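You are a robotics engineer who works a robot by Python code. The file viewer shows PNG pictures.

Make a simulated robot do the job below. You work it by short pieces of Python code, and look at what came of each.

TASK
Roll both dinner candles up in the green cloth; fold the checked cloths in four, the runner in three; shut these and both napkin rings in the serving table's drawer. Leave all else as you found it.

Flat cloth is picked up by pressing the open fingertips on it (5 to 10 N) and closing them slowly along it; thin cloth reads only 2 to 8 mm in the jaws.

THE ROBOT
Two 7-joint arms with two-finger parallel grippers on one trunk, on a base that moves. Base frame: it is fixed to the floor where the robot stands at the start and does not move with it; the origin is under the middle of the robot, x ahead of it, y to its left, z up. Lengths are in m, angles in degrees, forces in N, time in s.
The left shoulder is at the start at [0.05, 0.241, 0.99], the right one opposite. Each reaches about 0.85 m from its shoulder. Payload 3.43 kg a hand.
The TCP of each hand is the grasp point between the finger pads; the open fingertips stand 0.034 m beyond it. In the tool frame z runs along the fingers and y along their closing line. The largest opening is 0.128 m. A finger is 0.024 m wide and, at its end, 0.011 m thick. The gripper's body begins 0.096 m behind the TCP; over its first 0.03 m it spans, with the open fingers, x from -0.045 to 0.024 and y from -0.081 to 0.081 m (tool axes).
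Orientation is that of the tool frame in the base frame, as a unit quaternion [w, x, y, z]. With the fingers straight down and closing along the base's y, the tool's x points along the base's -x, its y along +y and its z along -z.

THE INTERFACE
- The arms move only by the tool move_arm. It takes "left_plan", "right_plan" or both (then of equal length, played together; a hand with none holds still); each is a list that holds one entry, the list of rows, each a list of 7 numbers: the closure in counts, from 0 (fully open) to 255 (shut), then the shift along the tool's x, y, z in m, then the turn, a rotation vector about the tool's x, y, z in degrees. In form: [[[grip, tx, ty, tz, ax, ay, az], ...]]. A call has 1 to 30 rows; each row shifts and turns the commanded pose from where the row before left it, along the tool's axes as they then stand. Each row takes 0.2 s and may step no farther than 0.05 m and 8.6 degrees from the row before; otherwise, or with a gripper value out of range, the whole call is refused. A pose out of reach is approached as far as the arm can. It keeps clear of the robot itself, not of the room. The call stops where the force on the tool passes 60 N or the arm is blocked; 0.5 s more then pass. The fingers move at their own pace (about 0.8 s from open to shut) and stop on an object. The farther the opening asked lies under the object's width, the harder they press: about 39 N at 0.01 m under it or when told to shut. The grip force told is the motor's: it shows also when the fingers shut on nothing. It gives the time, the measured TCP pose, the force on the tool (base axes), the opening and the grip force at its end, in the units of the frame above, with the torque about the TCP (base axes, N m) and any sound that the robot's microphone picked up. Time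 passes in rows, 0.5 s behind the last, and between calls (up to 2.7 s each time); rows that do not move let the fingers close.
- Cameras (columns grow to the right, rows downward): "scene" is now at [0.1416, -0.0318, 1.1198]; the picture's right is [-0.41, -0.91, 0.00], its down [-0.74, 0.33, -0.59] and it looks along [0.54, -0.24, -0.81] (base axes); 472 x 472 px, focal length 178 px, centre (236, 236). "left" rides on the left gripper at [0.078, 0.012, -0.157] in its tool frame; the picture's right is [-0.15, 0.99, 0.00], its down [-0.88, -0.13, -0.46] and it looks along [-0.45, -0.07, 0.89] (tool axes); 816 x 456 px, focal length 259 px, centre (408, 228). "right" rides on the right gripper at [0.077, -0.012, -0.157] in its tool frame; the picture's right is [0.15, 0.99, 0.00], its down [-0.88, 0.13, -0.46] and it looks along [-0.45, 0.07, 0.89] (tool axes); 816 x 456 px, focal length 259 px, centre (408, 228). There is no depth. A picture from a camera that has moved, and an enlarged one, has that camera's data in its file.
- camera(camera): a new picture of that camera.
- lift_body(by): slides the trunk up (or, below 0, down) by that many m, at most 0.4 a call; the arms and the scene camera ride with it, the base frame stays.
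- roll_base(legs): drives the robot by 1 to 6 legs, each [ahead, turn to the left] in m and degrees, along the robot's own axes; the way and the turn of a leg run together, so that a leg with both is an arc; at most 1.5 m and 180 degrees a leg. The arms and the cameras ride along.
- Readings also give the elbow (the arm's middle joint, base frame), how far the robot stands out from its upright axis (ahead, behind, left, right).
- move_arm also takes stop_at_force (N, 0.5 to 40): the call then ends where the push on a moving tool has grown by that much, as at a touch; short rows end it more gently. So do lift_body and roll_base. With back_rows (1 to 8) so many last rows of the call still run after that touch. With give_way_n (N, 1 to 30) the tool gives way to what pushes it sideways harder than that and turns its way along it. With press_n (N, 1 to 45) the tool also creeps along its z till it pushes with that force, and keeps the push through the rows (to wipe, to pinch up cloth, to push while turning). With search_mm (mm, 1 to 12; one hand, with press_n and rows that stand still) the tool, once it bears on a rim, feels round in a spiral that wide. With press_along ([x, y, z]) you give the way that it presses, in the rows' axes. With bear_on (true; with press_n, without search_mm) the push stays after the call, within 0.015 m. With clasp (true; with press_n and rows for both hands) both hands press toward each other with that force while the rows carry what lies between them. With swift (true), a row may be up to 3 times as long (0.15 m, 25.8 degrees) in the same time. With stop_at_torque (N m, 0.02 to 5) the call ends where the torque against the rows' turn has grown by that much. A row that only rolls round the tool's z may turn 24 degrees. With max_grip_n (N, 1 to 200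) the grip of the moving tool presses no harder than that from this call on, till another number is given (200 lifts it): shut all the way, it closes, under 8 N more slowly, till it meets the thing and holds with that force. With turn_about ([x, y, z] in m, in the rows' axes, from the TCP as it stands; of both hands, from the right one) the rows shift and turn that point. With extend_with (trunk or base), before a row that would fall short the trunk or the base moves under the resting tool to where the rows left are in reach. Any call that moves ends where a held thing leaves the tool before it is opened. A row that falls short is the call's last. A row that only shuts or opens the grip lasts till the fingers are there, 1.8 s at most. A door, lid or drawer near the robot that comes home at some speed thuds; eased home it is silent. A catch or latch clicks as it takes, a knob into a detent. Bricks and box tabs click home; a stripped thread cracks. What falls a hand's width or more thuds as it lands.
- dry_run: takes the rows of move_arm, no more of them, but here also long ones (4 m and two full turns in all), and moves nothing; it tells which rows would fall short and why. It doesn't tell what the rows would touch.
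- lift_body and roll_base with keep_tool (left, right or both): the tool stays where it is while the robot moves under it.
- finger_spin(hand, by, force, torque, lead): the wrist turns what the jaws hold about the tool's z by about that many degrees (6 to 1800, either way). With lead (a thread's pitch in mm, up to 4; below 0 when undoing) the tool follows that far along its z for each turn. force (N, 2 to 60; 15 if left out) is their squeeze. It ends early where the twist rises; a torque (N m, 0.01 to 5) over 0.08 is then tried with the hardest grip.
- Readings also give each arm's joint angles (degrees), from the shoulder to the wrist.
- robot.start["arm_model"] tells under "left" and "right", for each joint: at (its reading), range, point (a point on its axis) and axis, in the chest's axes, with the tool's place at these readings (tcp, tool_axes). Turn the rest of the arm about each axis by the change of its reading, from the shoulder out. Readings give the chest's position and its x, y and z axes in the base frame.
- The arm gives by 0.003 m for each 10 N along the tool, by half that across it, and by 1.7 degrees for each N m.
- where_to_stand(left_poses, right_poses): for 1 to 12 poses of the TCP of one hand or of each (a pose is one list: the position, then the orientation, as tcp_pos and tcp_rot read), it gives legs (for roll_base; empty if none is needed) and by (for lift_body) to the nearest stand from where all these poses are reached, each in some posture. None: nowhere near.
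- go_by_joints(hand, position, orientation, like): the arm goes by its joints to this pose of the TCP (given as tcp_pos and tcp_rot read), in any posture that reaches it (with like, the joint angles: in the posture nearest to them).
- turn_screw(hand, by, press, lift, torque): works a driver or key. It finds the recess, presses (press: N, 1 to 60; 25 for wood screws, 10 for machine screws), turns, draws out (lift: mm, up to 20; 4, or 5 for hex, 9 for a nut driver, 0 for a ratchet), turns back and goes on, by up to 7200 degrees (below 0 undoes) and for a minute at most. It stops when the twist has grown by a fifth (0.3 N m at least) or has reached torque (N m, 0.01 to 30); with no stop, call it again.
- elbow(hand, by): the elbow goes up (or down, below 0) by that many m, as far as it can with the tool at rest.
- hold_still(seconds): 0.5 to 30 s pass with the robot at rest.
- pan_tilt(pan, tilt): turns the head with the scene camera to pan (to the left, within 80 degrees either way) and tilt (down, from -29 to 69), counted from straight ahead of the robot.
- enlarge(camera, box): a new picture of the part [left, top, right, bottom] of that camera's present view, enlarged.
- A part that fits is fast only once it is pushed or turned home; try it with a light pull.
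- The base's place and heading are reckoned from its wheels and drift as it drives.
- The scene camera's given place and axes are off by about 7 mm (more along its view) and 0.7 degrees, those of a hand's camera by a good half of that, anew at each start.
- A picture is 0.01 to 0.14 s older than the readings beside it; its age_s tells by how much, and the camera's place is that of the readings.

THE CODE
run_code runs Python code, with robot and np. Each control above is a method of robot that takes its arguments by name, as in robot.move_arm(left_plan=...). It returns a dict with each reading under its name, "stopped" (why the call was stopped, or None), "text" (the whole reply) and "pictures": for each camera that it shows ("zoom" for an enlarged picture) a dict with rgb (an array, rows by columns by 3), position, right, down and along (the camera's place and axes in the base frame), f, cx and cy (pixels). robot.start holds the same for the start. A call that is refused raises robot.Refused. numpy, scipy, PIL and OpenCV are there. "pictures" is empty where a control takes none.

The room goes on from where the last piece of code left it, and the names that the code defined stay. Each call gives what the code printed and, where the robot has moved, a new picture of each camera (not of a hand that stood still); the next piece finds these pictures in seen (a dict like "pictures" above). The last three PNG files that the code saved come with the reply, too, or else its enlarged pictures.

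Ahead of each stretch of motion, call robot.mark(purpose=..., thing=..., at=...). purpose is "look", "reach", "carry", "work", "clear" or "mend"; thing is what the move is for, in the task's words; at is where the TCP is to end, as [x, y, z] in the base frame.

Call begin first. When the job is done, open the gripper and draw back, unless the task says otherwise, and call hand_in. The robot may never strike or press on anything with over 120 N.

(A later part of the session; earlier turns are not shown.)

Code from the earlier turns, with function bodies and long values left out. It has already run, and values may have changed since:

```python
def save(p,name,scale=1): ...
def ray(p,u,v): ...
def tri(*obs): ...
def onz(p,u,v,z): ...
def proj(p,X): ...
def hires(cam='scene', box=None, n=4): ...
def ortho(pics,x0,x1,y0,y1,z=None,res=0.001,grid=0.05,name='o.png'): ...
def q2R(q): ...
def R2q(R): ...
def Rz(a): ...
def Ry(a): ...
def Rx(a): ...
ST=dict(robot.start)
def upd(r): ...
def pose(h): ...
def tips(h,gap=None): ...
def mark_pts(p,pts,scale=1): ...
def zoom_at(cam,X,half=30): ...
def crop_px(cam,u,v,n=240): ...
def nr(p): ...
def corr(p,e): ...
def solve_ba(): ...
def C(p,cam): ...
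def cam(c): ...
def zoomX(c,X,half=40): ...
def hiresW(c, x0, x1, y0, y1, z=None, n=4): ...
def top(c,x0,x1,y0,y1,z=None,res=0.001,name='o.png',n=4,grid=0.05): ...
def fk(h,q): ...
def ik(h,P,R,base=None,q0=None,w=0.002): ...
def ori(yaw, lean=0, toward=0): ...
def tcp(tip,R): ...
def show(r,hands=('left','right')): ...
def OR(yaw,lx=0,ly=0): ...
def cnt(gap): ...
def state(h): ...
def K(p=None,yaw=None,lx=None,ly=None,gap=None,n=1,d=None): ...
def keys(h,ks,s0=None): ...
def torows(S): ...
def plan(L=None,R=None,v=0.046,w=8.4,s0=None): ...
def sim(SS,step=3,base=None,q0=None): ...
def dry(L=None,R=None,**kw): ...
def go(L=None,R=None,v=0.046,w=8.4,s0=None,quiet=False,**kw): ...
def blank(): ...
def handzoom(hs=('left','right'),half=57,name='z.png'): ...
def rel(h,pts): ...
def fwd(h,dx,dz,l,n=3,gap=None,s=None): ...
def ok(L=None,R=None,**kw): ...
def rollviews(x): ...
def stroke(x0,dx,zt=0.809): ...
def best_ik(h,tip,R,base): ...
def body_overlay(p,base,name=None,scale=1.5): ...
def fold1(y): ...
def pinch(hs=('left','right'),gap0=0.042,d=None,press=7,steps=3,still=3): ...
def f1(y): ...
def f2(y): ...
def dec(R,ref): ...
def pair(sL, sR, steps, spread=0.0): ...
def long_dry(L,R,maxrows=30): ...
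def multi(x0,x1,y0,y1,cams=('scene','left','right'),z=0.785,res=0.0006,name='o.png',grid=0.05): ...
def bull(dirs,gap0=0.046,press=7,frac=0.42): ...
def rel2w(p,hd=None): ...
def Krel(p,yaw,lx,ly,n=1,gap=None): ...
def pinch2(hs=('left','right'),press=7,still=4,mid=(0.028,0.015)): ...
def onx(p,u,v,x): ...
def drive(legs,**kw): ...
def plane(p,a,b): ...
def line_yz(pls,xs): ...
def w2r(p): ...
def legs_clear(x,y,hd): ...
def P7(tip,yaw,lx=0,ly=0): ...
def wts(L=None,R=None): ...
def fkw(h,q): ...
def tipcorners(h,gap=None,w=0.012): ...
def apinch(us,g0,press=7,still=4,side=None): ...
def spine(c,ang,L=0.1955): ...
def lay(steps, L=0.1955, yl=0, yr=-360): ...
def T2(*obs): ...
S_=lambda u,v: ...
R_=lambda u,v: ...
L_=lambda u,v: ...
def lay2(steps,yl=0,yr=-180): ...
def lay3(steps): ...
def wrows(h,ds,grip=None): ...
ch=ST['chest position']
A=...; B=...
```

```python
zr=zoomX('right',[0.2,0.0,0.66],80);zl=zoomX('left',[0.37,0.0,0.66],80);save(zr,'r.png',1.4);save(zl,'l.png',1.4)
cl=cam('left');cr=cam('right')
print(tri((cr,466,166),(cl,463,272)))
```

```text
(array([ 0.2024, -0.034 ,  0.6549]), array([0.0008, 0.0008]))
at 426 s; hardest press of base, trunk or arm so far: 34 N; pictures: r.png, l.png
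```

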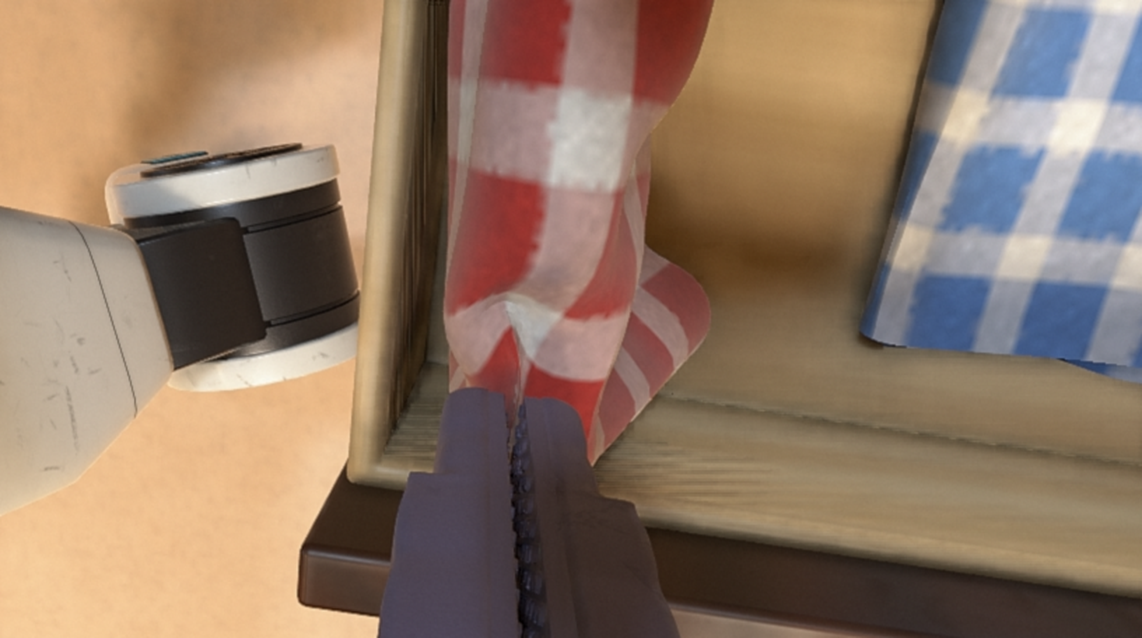

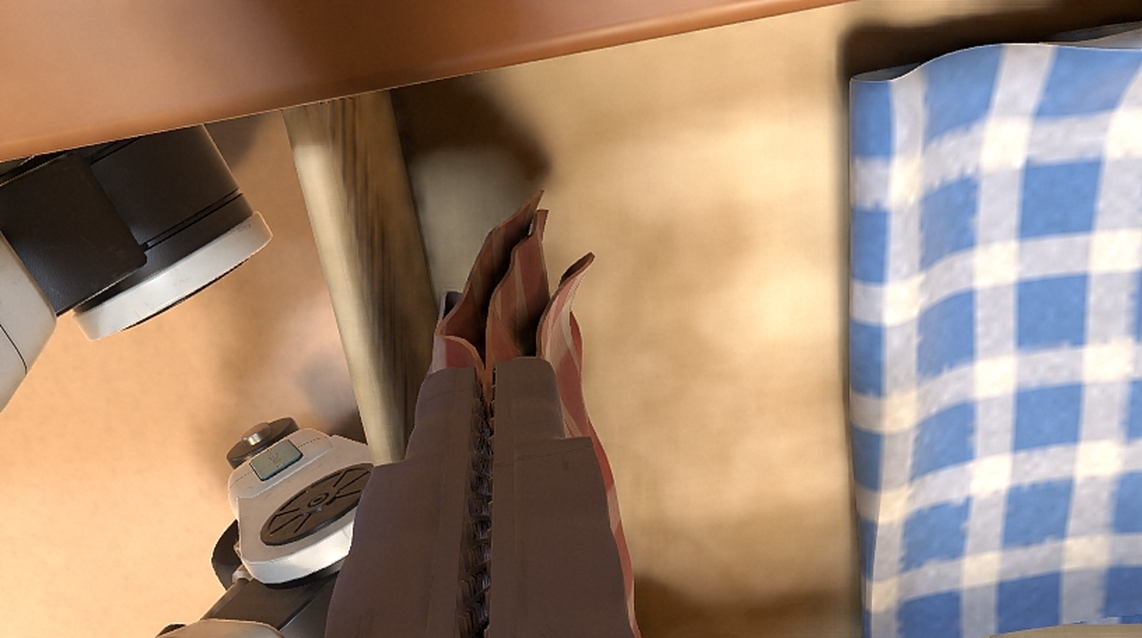

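```python
A,B=lay2([([0.299,0.014,0.775],-2.7,0.189,-6,3,11,4)],yl=180,yr=-180)
if ok(A,B):
    go(A,B)
    zr=zoomX('right',[0.2,0.0,0.66],80);zl=zoomX('left',[0.37,0.0,0.66],110);save(zr,'r.png',1.2);save(zl,'l.png',1.2)
    save(zoomX('scene',[0.29,0.0,0.68],60),'s.png',1.8)
```

```text
t 427.1 stopped: None
left tip [0.394  0.0103 0.7746] z [-0.04  0.11 -0.99] F [-4.0, 1.0, -1.8] gap 0.0026 gf 39.2 q [86, 26, -102, 111, -91, 78, 157]
right tip [0.204  0.0179 0.7761] z [ 0.2   0.09 -0.98] F [2.9, -1.1, -1.2] gap 0.0022 gf 38.9 q [68, 51, -88, 135, -107, 77, 12]
left joints allow a turn about the tool's z of: [320.0, -10.0] | right joints allow a turn about the tool's z of: [160.0, -190.0] | hardest press of base, trunk or arm so far: 34 N | stops so far: 1
  err left [ 0.6  0.7 -0.4  0.  -0.5 -0.2] rows 4
  err right [-0.6 -0.6  1.1  0.1 -0.  -0. ] rows 4
at 428 s; hardest press of base, trunk or arm so far: 34 N; pictures: scene, right, left, r.png, l.png, s.png
```

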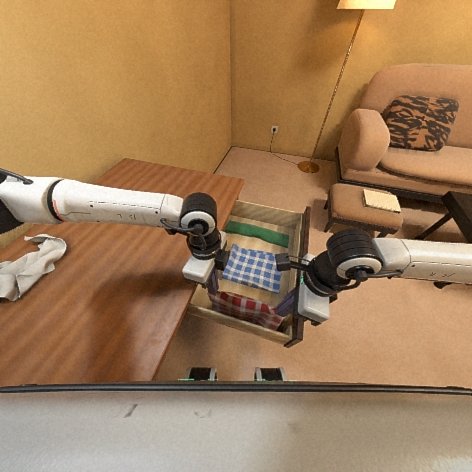

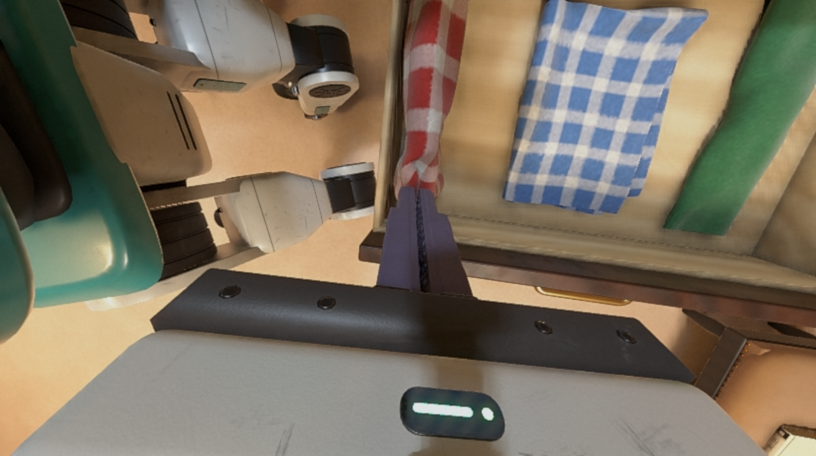

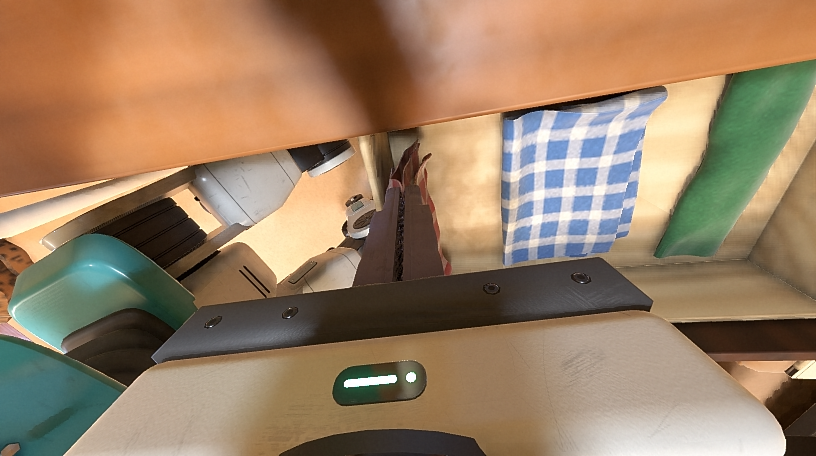

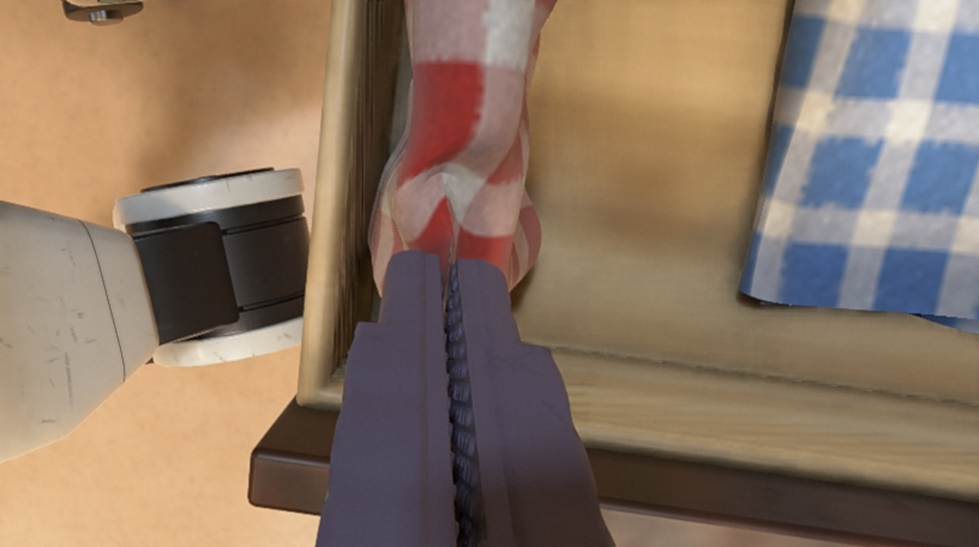

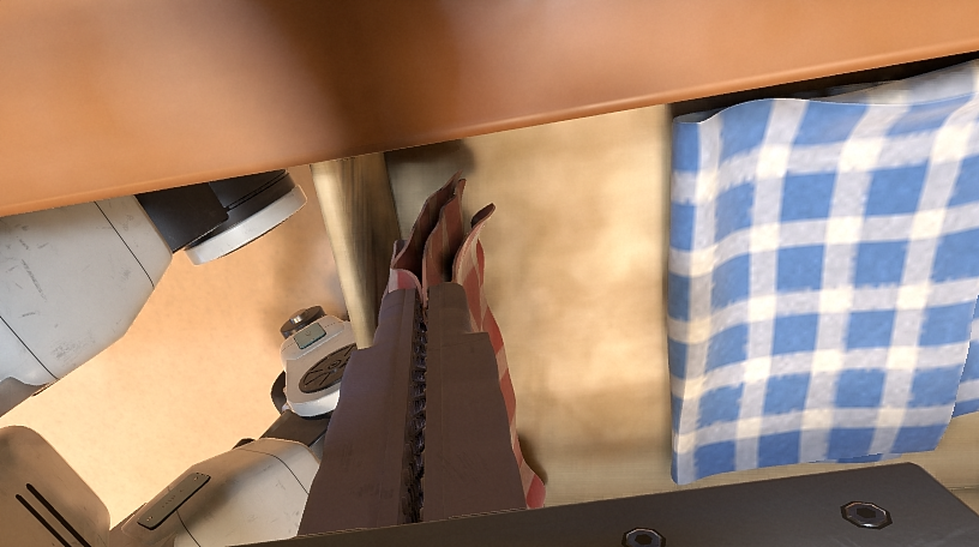

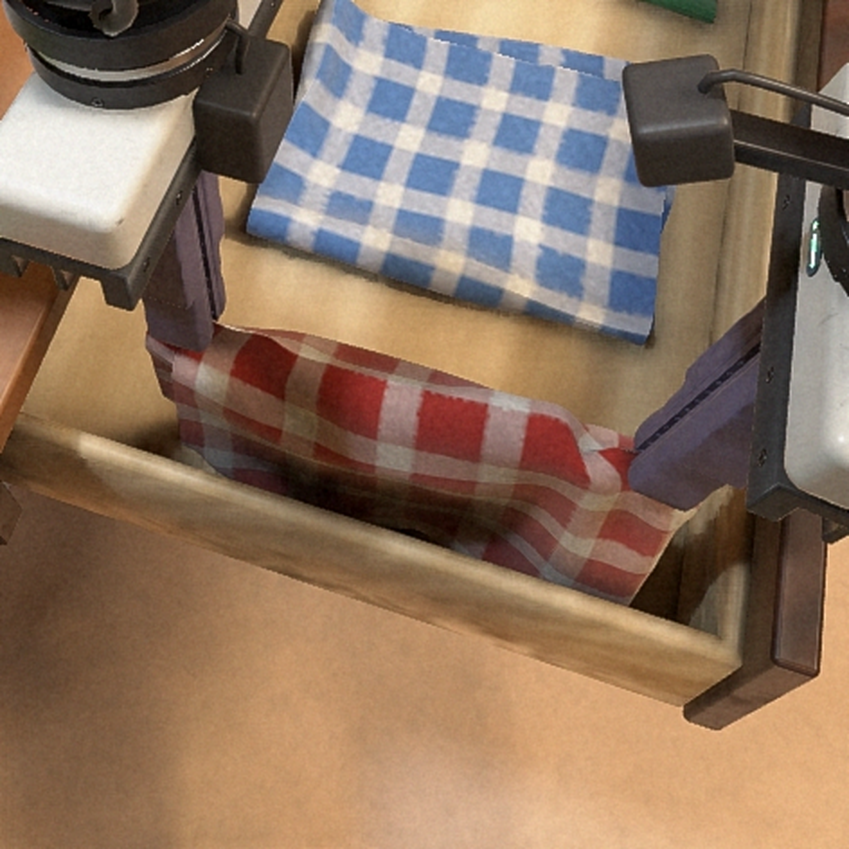

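```python
A,B=lay2([([0.298,0.010,0.757],-2.7,0.187,-6,3,11,2),([0.297,-0.02,0.741],-2.7,0.187,-7,3,11,2),([0.295,-0.062,0.714],-2.7,0.187,-8,3,11,2),([0.293,-0.103,0.677],-2.7,0.187,-9,2,10,3),([0.291,-0.132,0.648],-2.7,0.187,-10,2,9,3)],yl=180,yr=-180)
if ok(A,B):
    go(A,B)
    save(zoomX('scene',[0.29,-0.06,0.63],55),'s.png',1.8)
    save(zoomX('right',[0.25,-0.06,0.62],170),'r.png',1.2)
```

```text
t 430.5 stopped: None
left tip [ 0.3847 -0.137   0.648 ] z [-0.03  0.17 -0.98] F [-3.0, 0.2, -1.3] gap 0.0026 gf 38.5 q [72, -1, -104, 47, -88, 75, 121]
right tip [ 0.1965 -0.1268  0.6469] z [ 0.17  0.16 -0.97] F [0.6, -0.3, -0.8] gap 0.0022 gf 39.0 q [62, 41, -90, 89, -98, 66, -24]
left joints allow a turn about the tool's z of: [290.0, -50.0] | right joints allow a turn about the tool's z of: [200.0, -140.0] | hardest press of base, trunk or arm so far: 34 N | stops so far: 1
  err left [ 0.3 -0.6  0.   0.1  0.1  0.1] rows 12
  err right [-1.1  0.8 -1.1 -0.4 -0.4  0. ] rows 12
at 431 s; hardest press of base, trunk or arm so far: 34 N; pictures: scene, right, left, s.png, r.png
```

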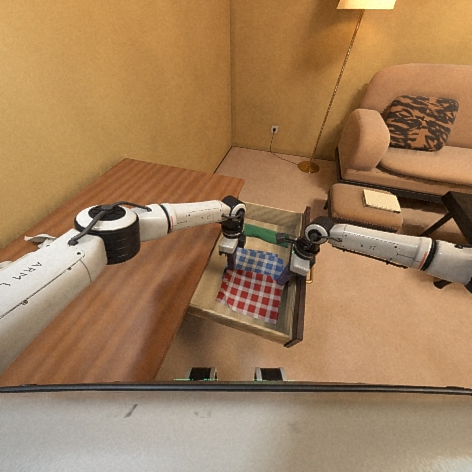

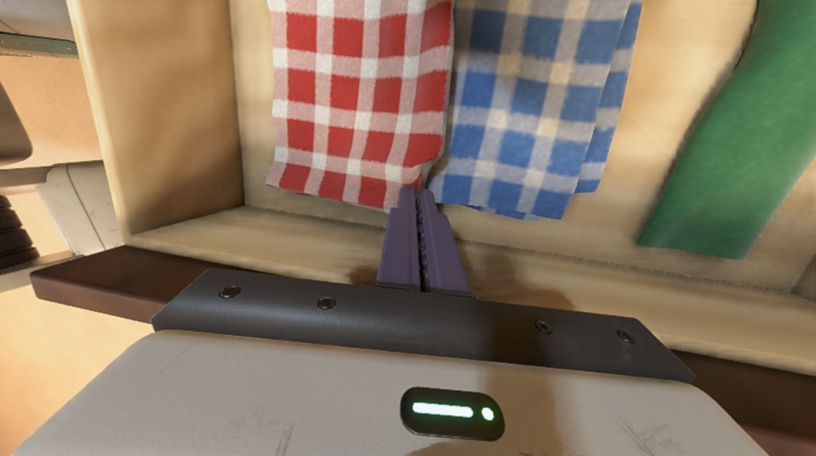

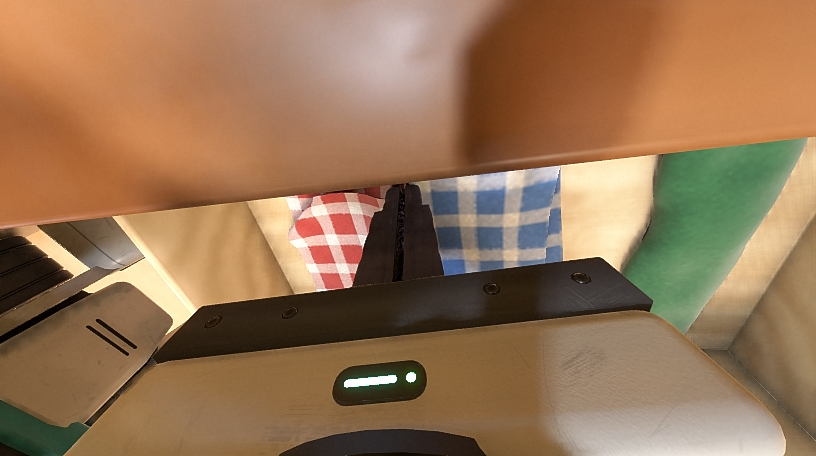

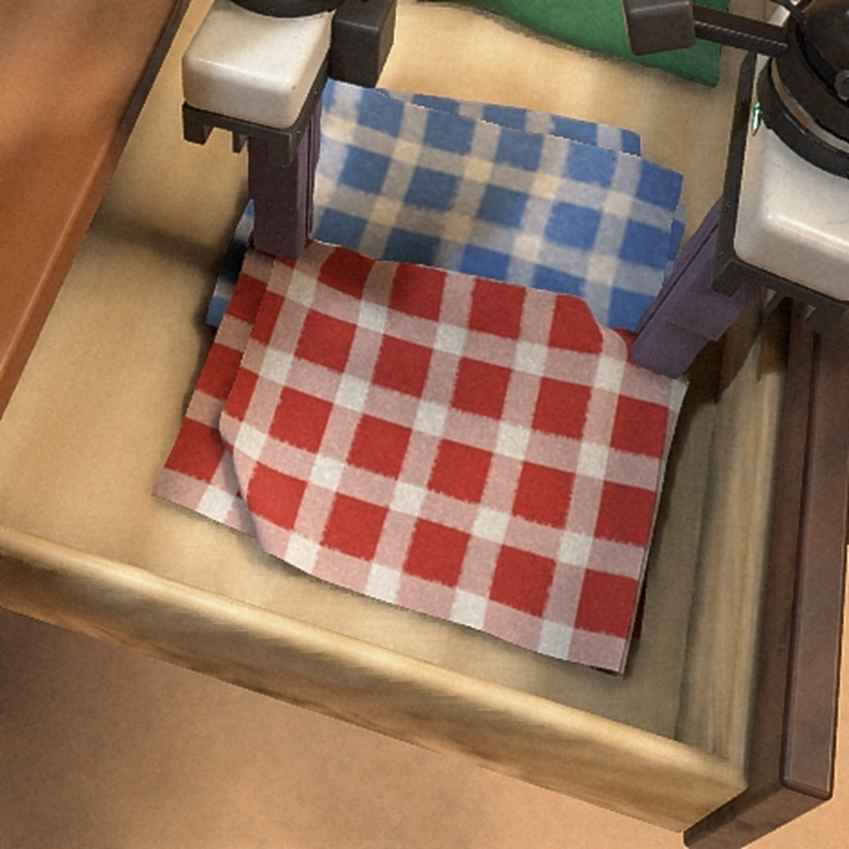

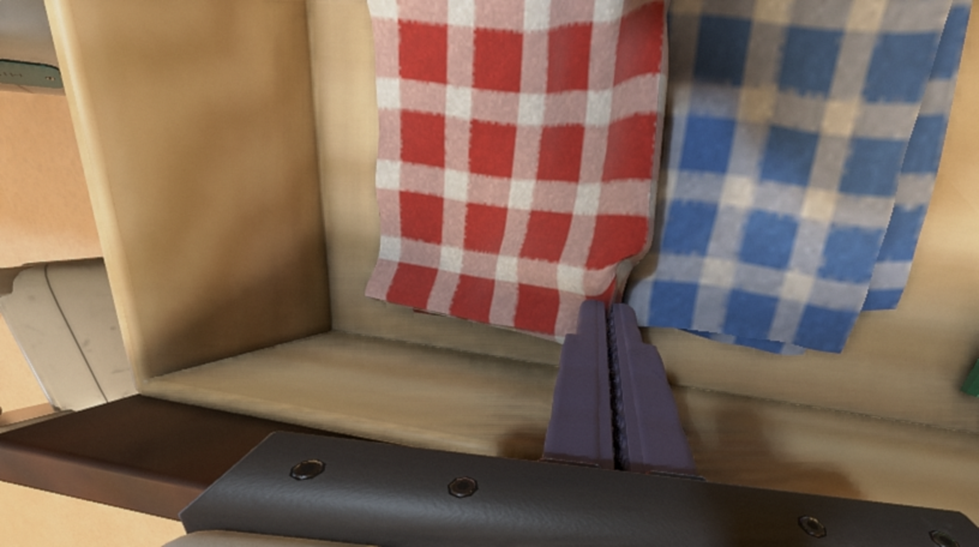

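```python
A,B=lay2([([0.290,-0.151,0.644],-2.7,0.186,-9,1,9,3)],yl=180,yr=-180)
Lk=[K(d=[0,-0.003,0.002],gap=0.03,n=2),K(n=1),K(d=[-0.003,-0.006,0.04],ly=-6,n=2),K([0.368,-0.13,0.76],yaw=150,lx=-3,ly=0,n=4),K([0.36,-0.10,0.76],yaw=88,lx=-10,ly=0.5,n=7)]
Rk=[K(d=[0,-0.003,0.002],gap=0.03,n=2),K(n=1),K(d=[-0.003,-0.006,0.04],n=2),K([0.165,-0.135,0.82],lx=-10,ly=-4,n=4),K([0.09,-0.10,0.86],yaw=-182.7,lx=-22,ly=0,n=7)]
if ok(A+Lk,B+Rk):
    go(A,B,quiet=True)
    robot.mark(purpose='clear',thing='red checked cloth',at=[0.354,-0.10,0.793])
    go(Lk,Rk)
    multi(0.15,0.45,-0.2,0.06,cams=('scene','left','right'),z=0.622,res=0.0005)
```

```text
t 435.6 stopped: None
left tip [ 0.361  -0.1005  0.7595] z [ 0.17 -0.01 -0.98] F [0.7, -0.1, -0.3] gap 0.0303 gf 0.0 q [88, 3, -107, 83, -94, 82, 64]
right tip [ 0.0916 -0.0993  0.8612] z [ 0.37 -0.01 -0.93] F [-0.2, 0.1, -0.7] gap 0.0303 gf 0.1 q [76, 82, -78, 126, -82, 71, -30]
left joints allow a turn about the tool's z of: [230.0, -110.0] | right joints allow a turn about the tool's z of: [200.0, -140.0] | hardest press of base, trunk or arm so far: 34 N | stops so far: 1
  err left [ 1.  -0.5 -0.5 -0.4  0.  -0.1] rows 17
  err right [1.6 0.7 1.2 0.1 0.2 0.5] rows 17
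at 436 s; hardest press of base, trunk or arm so far: 34 N; pictures: scene, right, left, o.png
```

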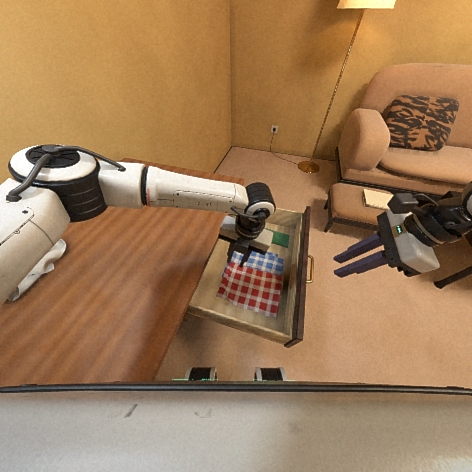

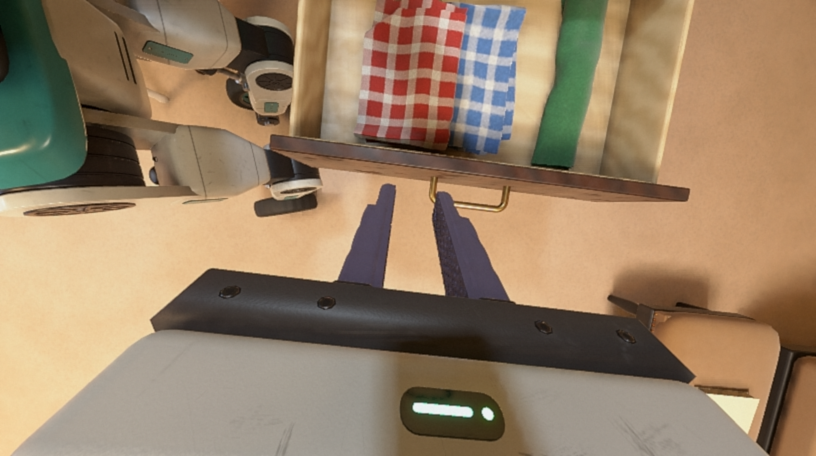

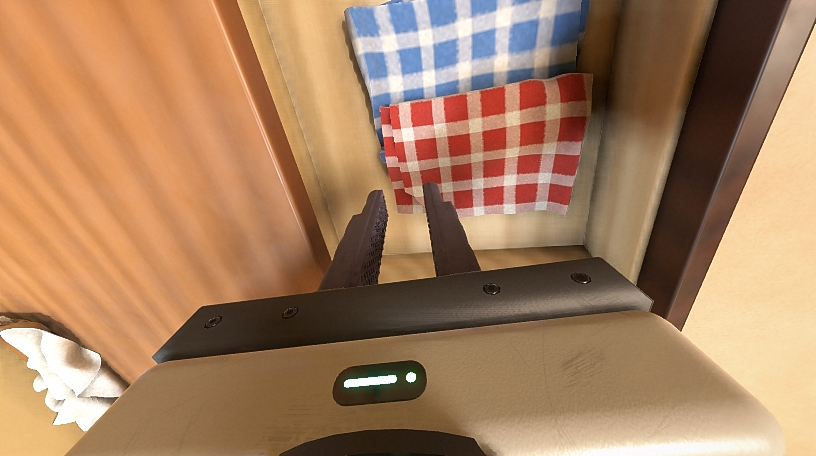

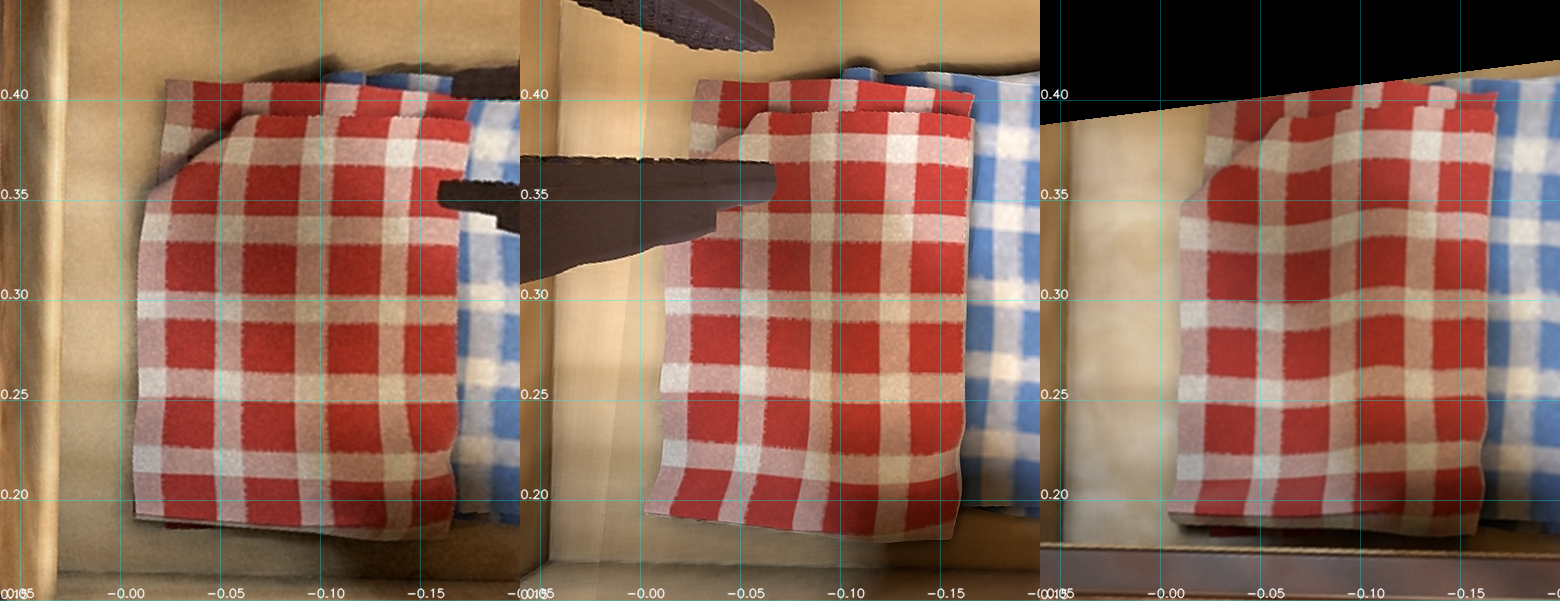

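```python
robot.mark(purpose='mend',thing='tucked corner of the red checked cloth',at=[0.323,-0.008,0.648])
Lk=[K([0.335,-0.03,0.70],lx=-3,ly=-4,gap=0.025,n=3),K([0.324,-0.003,0.638],yaw=88,lx=-0.3,ly=-8,n=4)]
if ok(Lk,None):
    go(Lk,None)
    zl=zoomX('left',[0.34,-0.02,0.62],75);zs=zoomX('scene',[0.34,-0.02,0.62],16);save(zl,'l.png',1.5);save(zs,'s.png',1.8)
```

```text
t 437.4 stopped: None
left tip [ 0.3228 -0.003   0.6375] z [ 0.    0.13 -0.99] F [0.7, 0.4, -0.6] gap 0.0266 gf 0.0 q [74, 6, -113, 87, -98, 68, 68]
left joints allow a turn about the tool's z of: [240.0, -140.0] | hardest press of base, trunk or arm so far: 34 N | stops so far: 1
  err left [-1.2  0.  -0.5  0.1  0.   0.4] rows 7
at 437 s; hardest press of base, trunk or arm so far: 34 N; pictures: scene, left, l.png, s.png
```

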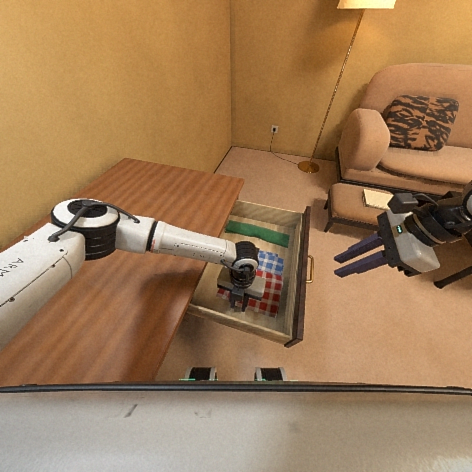

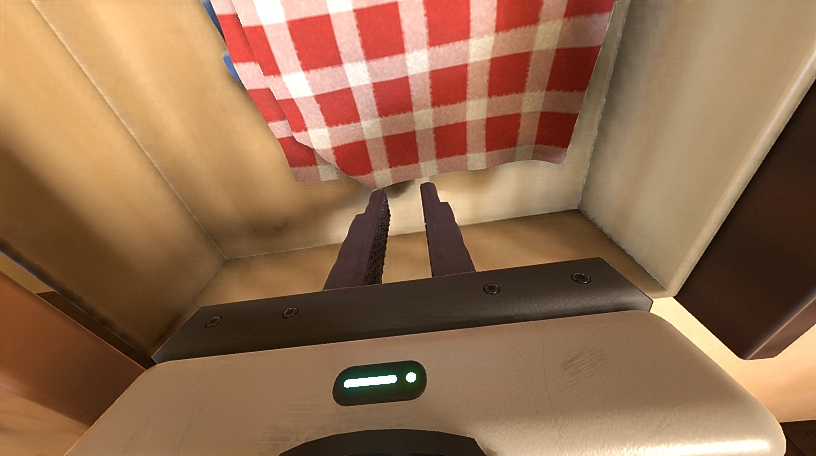

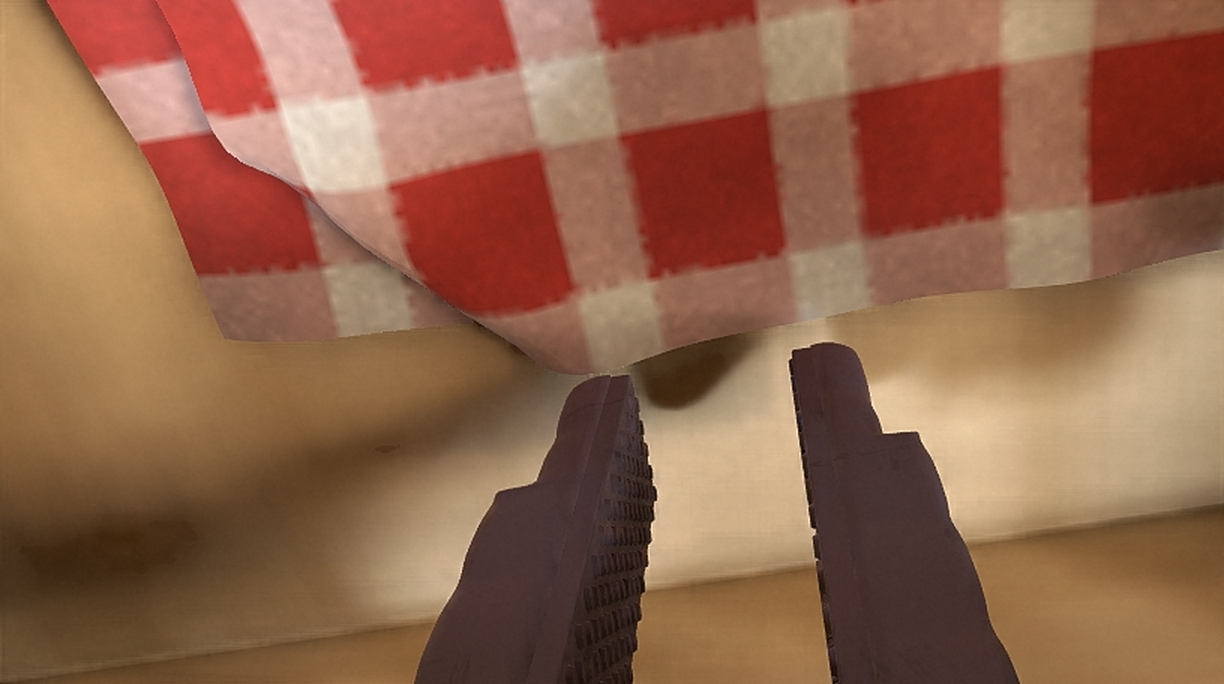

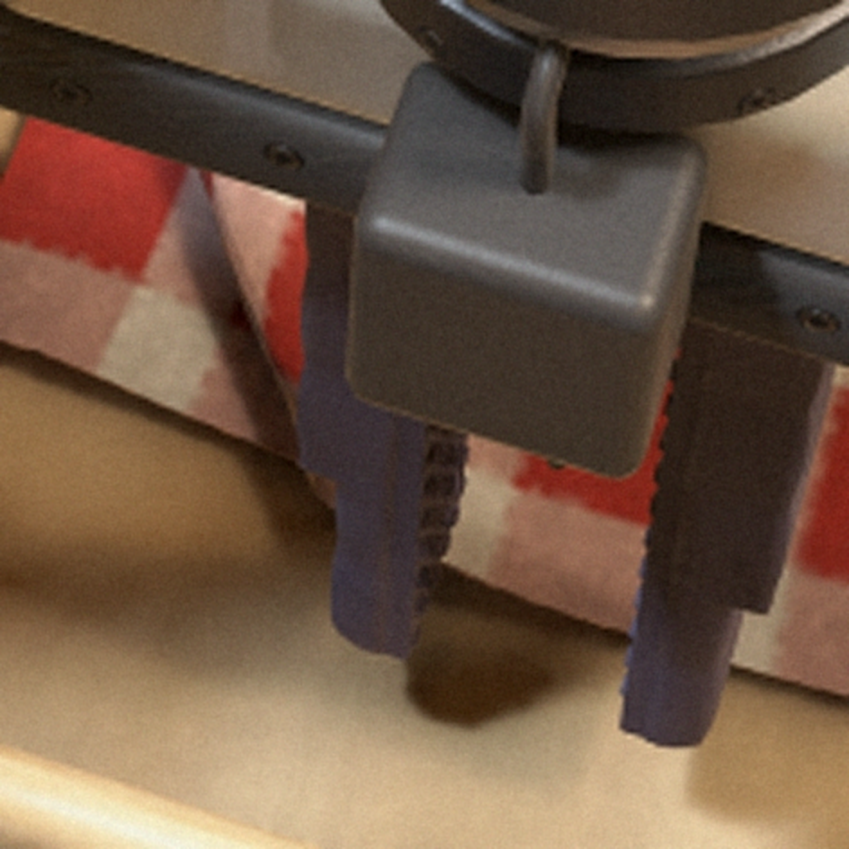

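```python
S_=lambda u,v:(zs,u/1.8,v/1.8);L_=lambda u,v:(zl,u/1.5,v/1.5)
print('T stripeA -x',T2(S_(488,586),L_(662,350)),'T stripeB -x',T2(S_(775,672),L_(877,305)))
print('S white',T2(S_(100,372),L_(337,338)),T2(S_(188,415),L_(415,328)))
zr=zoomX('right',[0.34,-0.03,0.62],50);save(zr,'r.png',1.5)
print(tipcorners('left').round(4))
```

```text
T stripeA -x ([0.3306, -0.0101, 0.6201], 0.0009) T stripeB -x ([0.291, -0.0101, 0.6175], 0.0005)
S white ([0.3884, -0.0235, 0.6197], 0.0004) ([0.3751, -0.0218, 0.6173], 0.0001)
[[ 0.3357 -0.0153  0.6359]
 [ 0.3364  0.0085  0.6391]
 [ 0.3467 -0.0157  0.6359]
 [ 0.3474  0.0081  0.6391]
 [ 0.3091 -0.0144  0.6359]
 [ 0.3099  0.0093  0.6391]
 [ 0.2981 -0.0141  0.6359]
 [ 0.2989  0.0097  0.6391]]
at 437 s; hardest press of base, trunk or arm so far: 34 N; pictures: r.png
```

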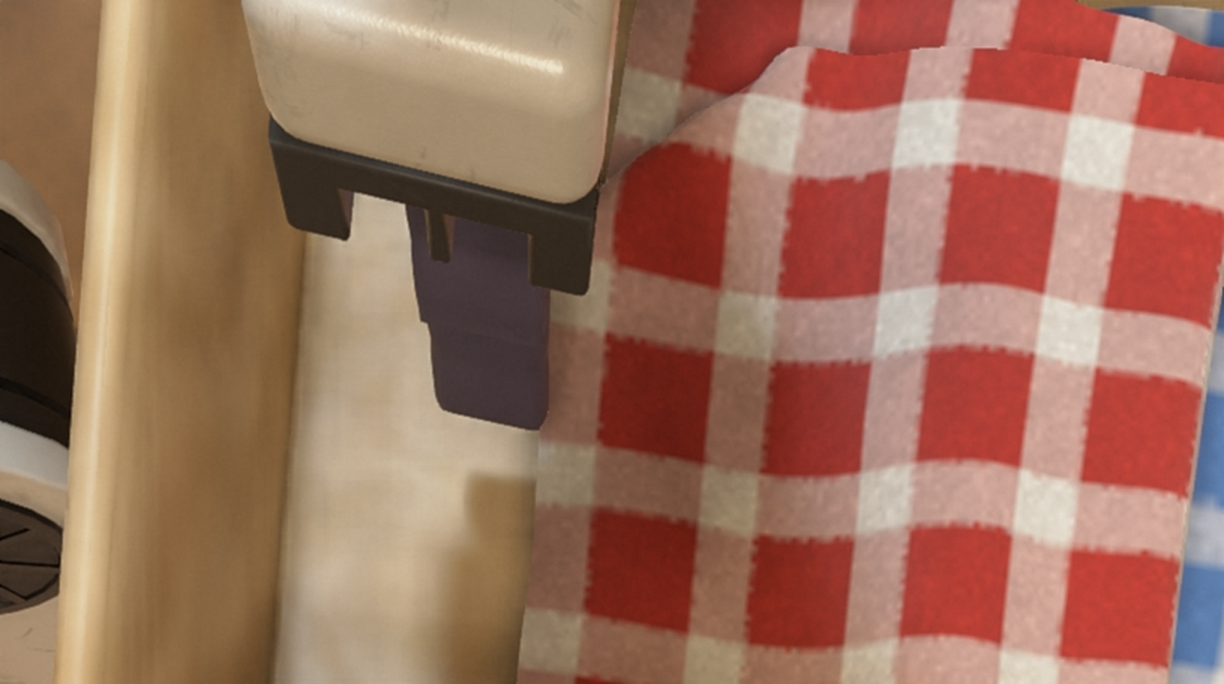

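```python
go([K([0.3235,-0.0038,0.6195],n=3)],None,quiet=True)
u=np.array([-1,0.06,0.])
ks=[K(n=4),K(d=u*0.001,gap=0.020),K(d=u*0.0033,gap=0.014),K(d=u*0.0035,gap=0.0),K(d=u*0.002),K(n=1)]
r=go(ks,None,press_n=5)
zl=zoomX('left',[0.33,-0.02,0.62],75);zs=zoomX('scene',[0.34,-0.02,0.62],16);save(zl,'l.png',1.5);save(zs,'s.png',1.5)
```

```text
t 440.4 stopped: None
left tip [ 0.3145 -0.0032  0.6137] z [ 0.01  0.13 -0.99] F [2.1, 0.0, 4.7] gap 0.0 gf 29.2 q [71, 3, -114, 82, -100, 67, 68]
left joints allow a turn about the tool's z of: [240.0, -110.0] | hardest press of base, trunk or arm so far: 34 N | stops so far: 1
  err left [ 0.8  0.7 -5.9  0.2 -0.2  0.1] rows 9
at 440 s; hardest press of base, trunk or arm so far: 34 N; pictures: scene, left, l.png, s.png
```

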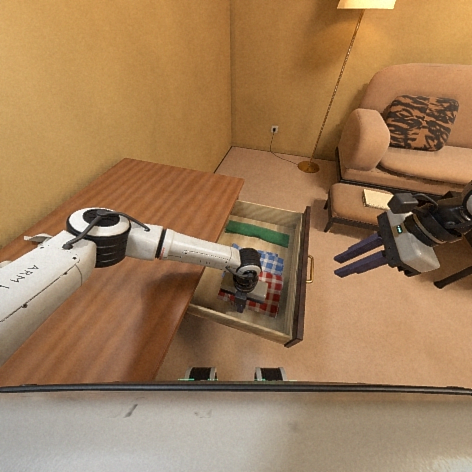

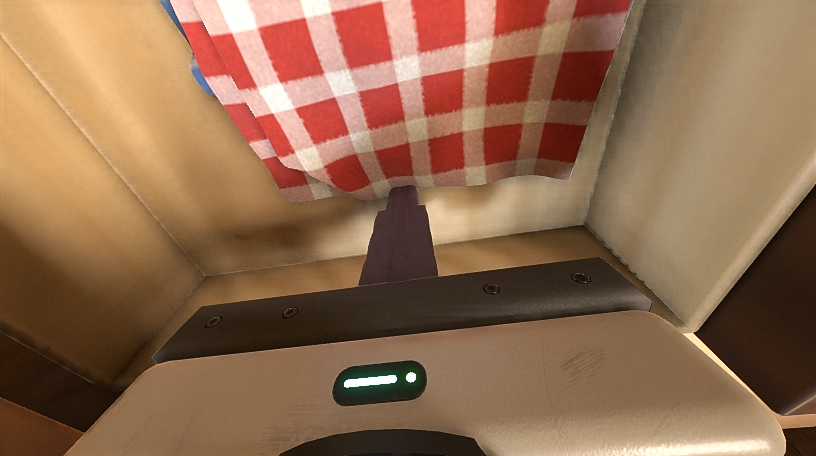

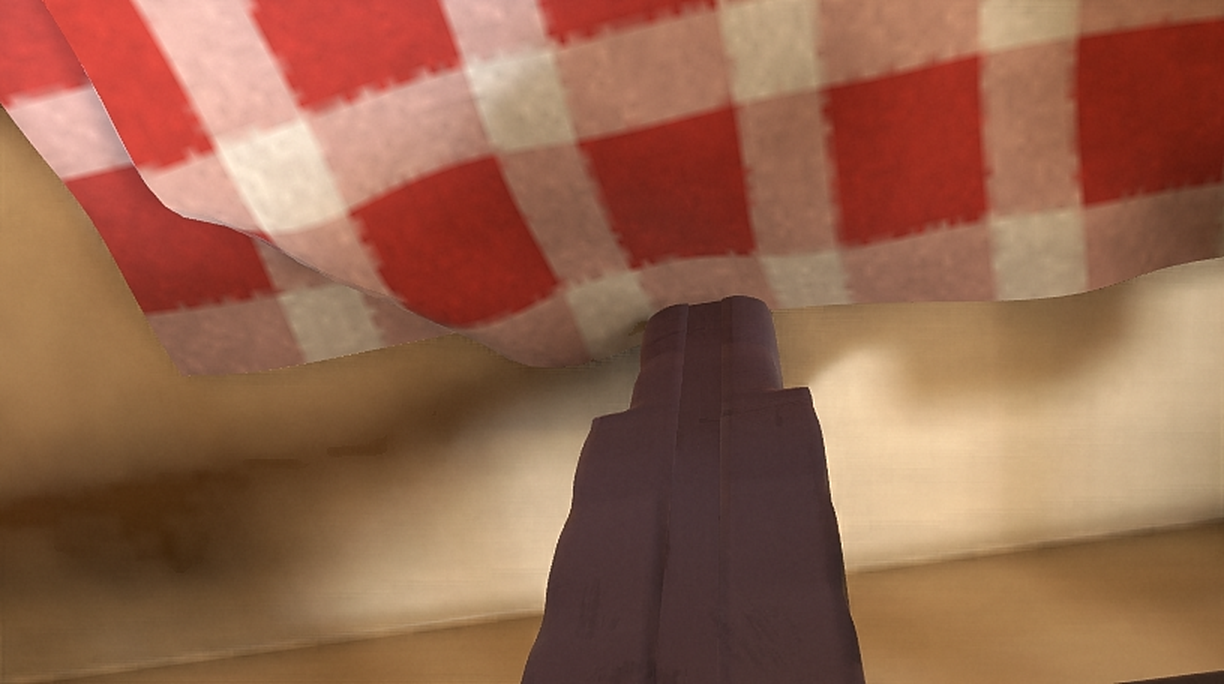

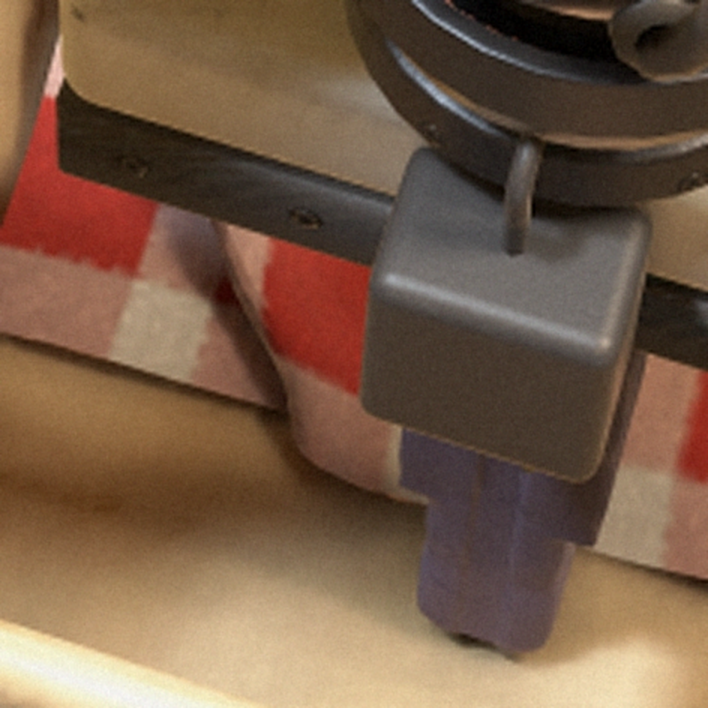

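```python
ks=[K([0.315,-0.001,0.634],gap=0.012,n=2),K([0.3165,-0.0092,0.634],gap=0.027,ly=-4,lx=-0.15,n=2),K([0.3165,-0.0094,0.6205],n=3)]
go(ks,None,quiet=True)
print(state('left').round(4),ST['left_finger_gap'])
u=np.array([-1,0.03,0.])
ks=[K(n=4),K(d=u*0.001,gap=0.020),K(d=u*0.0033,gap=0.014),K(d=u*0.0035,gap=0.0),K(d=u*0.002),K(n=1)]
r=go(ks,None,press_n=6)
zl=zoomX('left',[0.33,-0.02,0.62],75);zs=zoomX('scene',[0.34,-0.02,0.62],16);save(zl,'l.png',1.5);save(zs,'s.png',1.5)
```

```text
[ 3.16100e-01 -8.50000e-03  6.18000e-01  8.82172e+01  2.55900e-01
 -4.37800e+00  2.01000e+02] 0.0274
t 444.4 stopped: None
left tip [ 0.3078 -0.0089  0.614 ] z [ 0.    0.07 -1.  ] F [2.2, 1.0, 6.2] gap 0.0 gf 4.1 q [71, 3, -114, 84, -104, 65, 71]
left joints allow a turn about the tool's z of: [240.0, -130.0] | hardest press of base, trunk or arm so far: 34 N | stops so far: 1
  err left [ 1.4 -0.6 -4.   0.1 -0.4  0.1] rows 9
at 444 s; hardest press of base, trunk or arm so far: 34 N; pictures: scene, left, l.png, s.png
```

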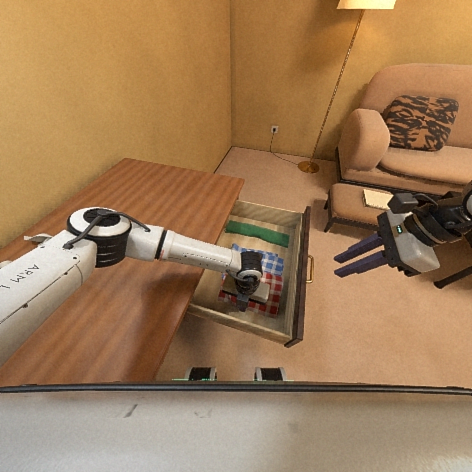

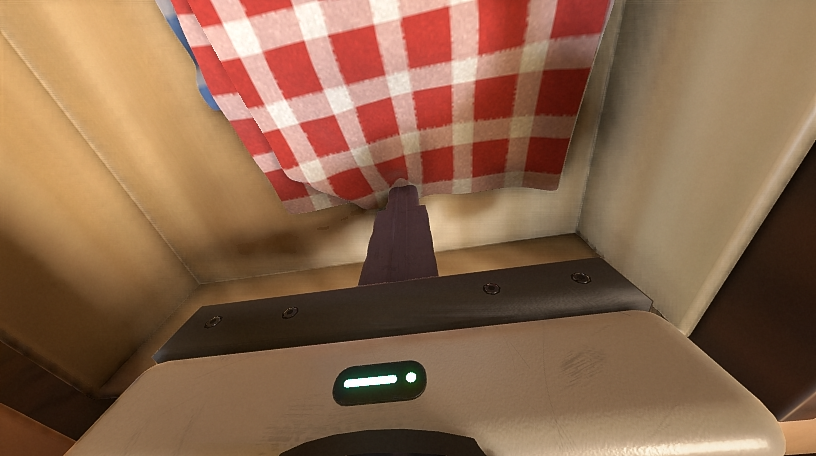

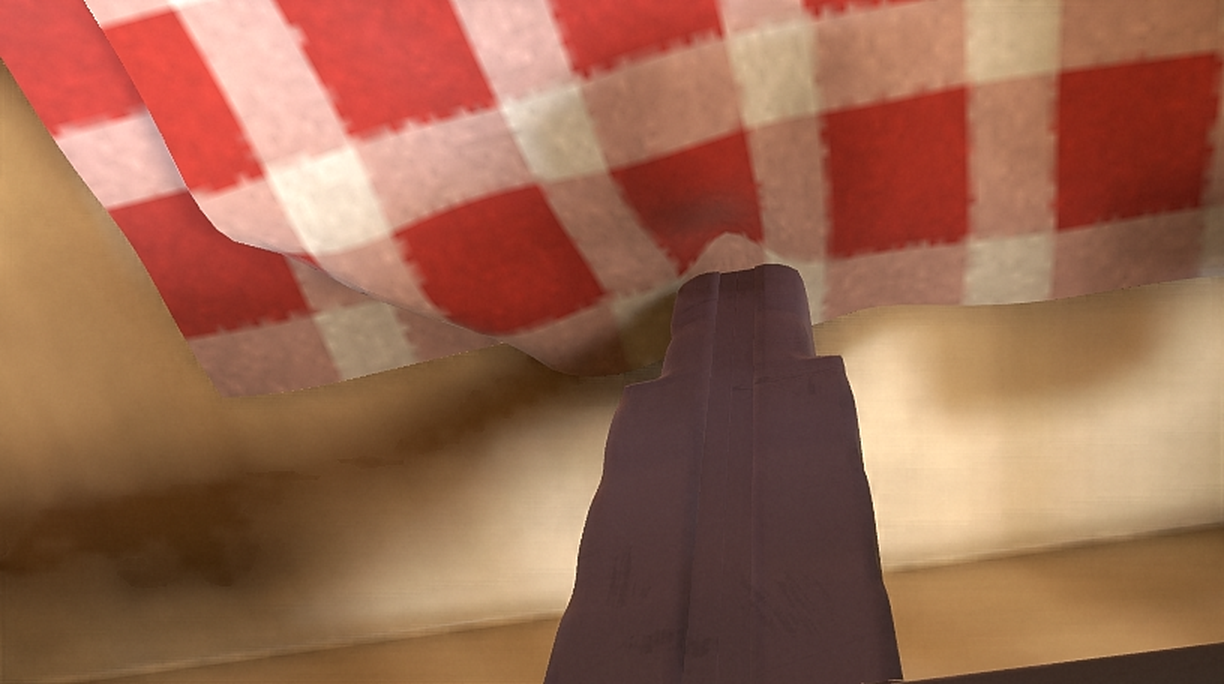

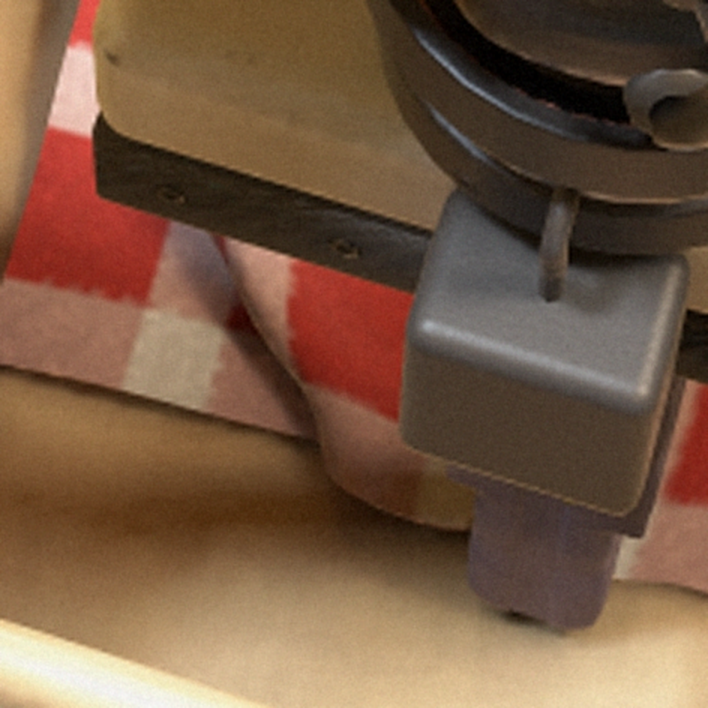

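```python
ks=[K([0.310,-0.008,0.632],gap=0.012,n=2),K([0.316,-0.024,0.638],gap=0.032,ly=17,lx=0.6,n=4)]
if ok(ks,None):
    go(ks,None)
    zl=zoomX('left',[0.33,-0.02,0.62],75);zs=zoomX('scene',[0.34,-0.02,0.62],16);zr=zoomX('right',[0.33,-0.02,0.62],50);save(zl,'l.png',1.5);save(zr,'r.png',1.3)
    ortho([cam('left'),zl],0.26,0.42,-0.08,0.02,z=0.618,res=0.0002,grid=0.01,name='o.png')
    print(tipcorners('left').round(4)[[1,5]])
```

```text
t 446.3 stopped: None
left tip [ 0.3152 -0.0229  0.635 ] z [-0.01 -0.29 -0.96] F [1.3, 0.3, 0.3] gap 0.0318 gf 0.1 q [73, 8, -120, 104, -135, 66, 98]
left joints allow a turn about the tool's z of: [300.0, -110.0] | hardest press of base, trunk or arm so far: 34 N | stops so far: 1
  err left [-0.8  1.1 -3.  -0.   0.1 -0. ] rows 6
[[ 0.3314 -0.0119  0.6314]
 [ 0.2997 -0.011   0.6315]]
at 446 s; hardest press of base, trunk or arm so far: 34 N; pictures: scene, left, l.png, r.png, o.png
```

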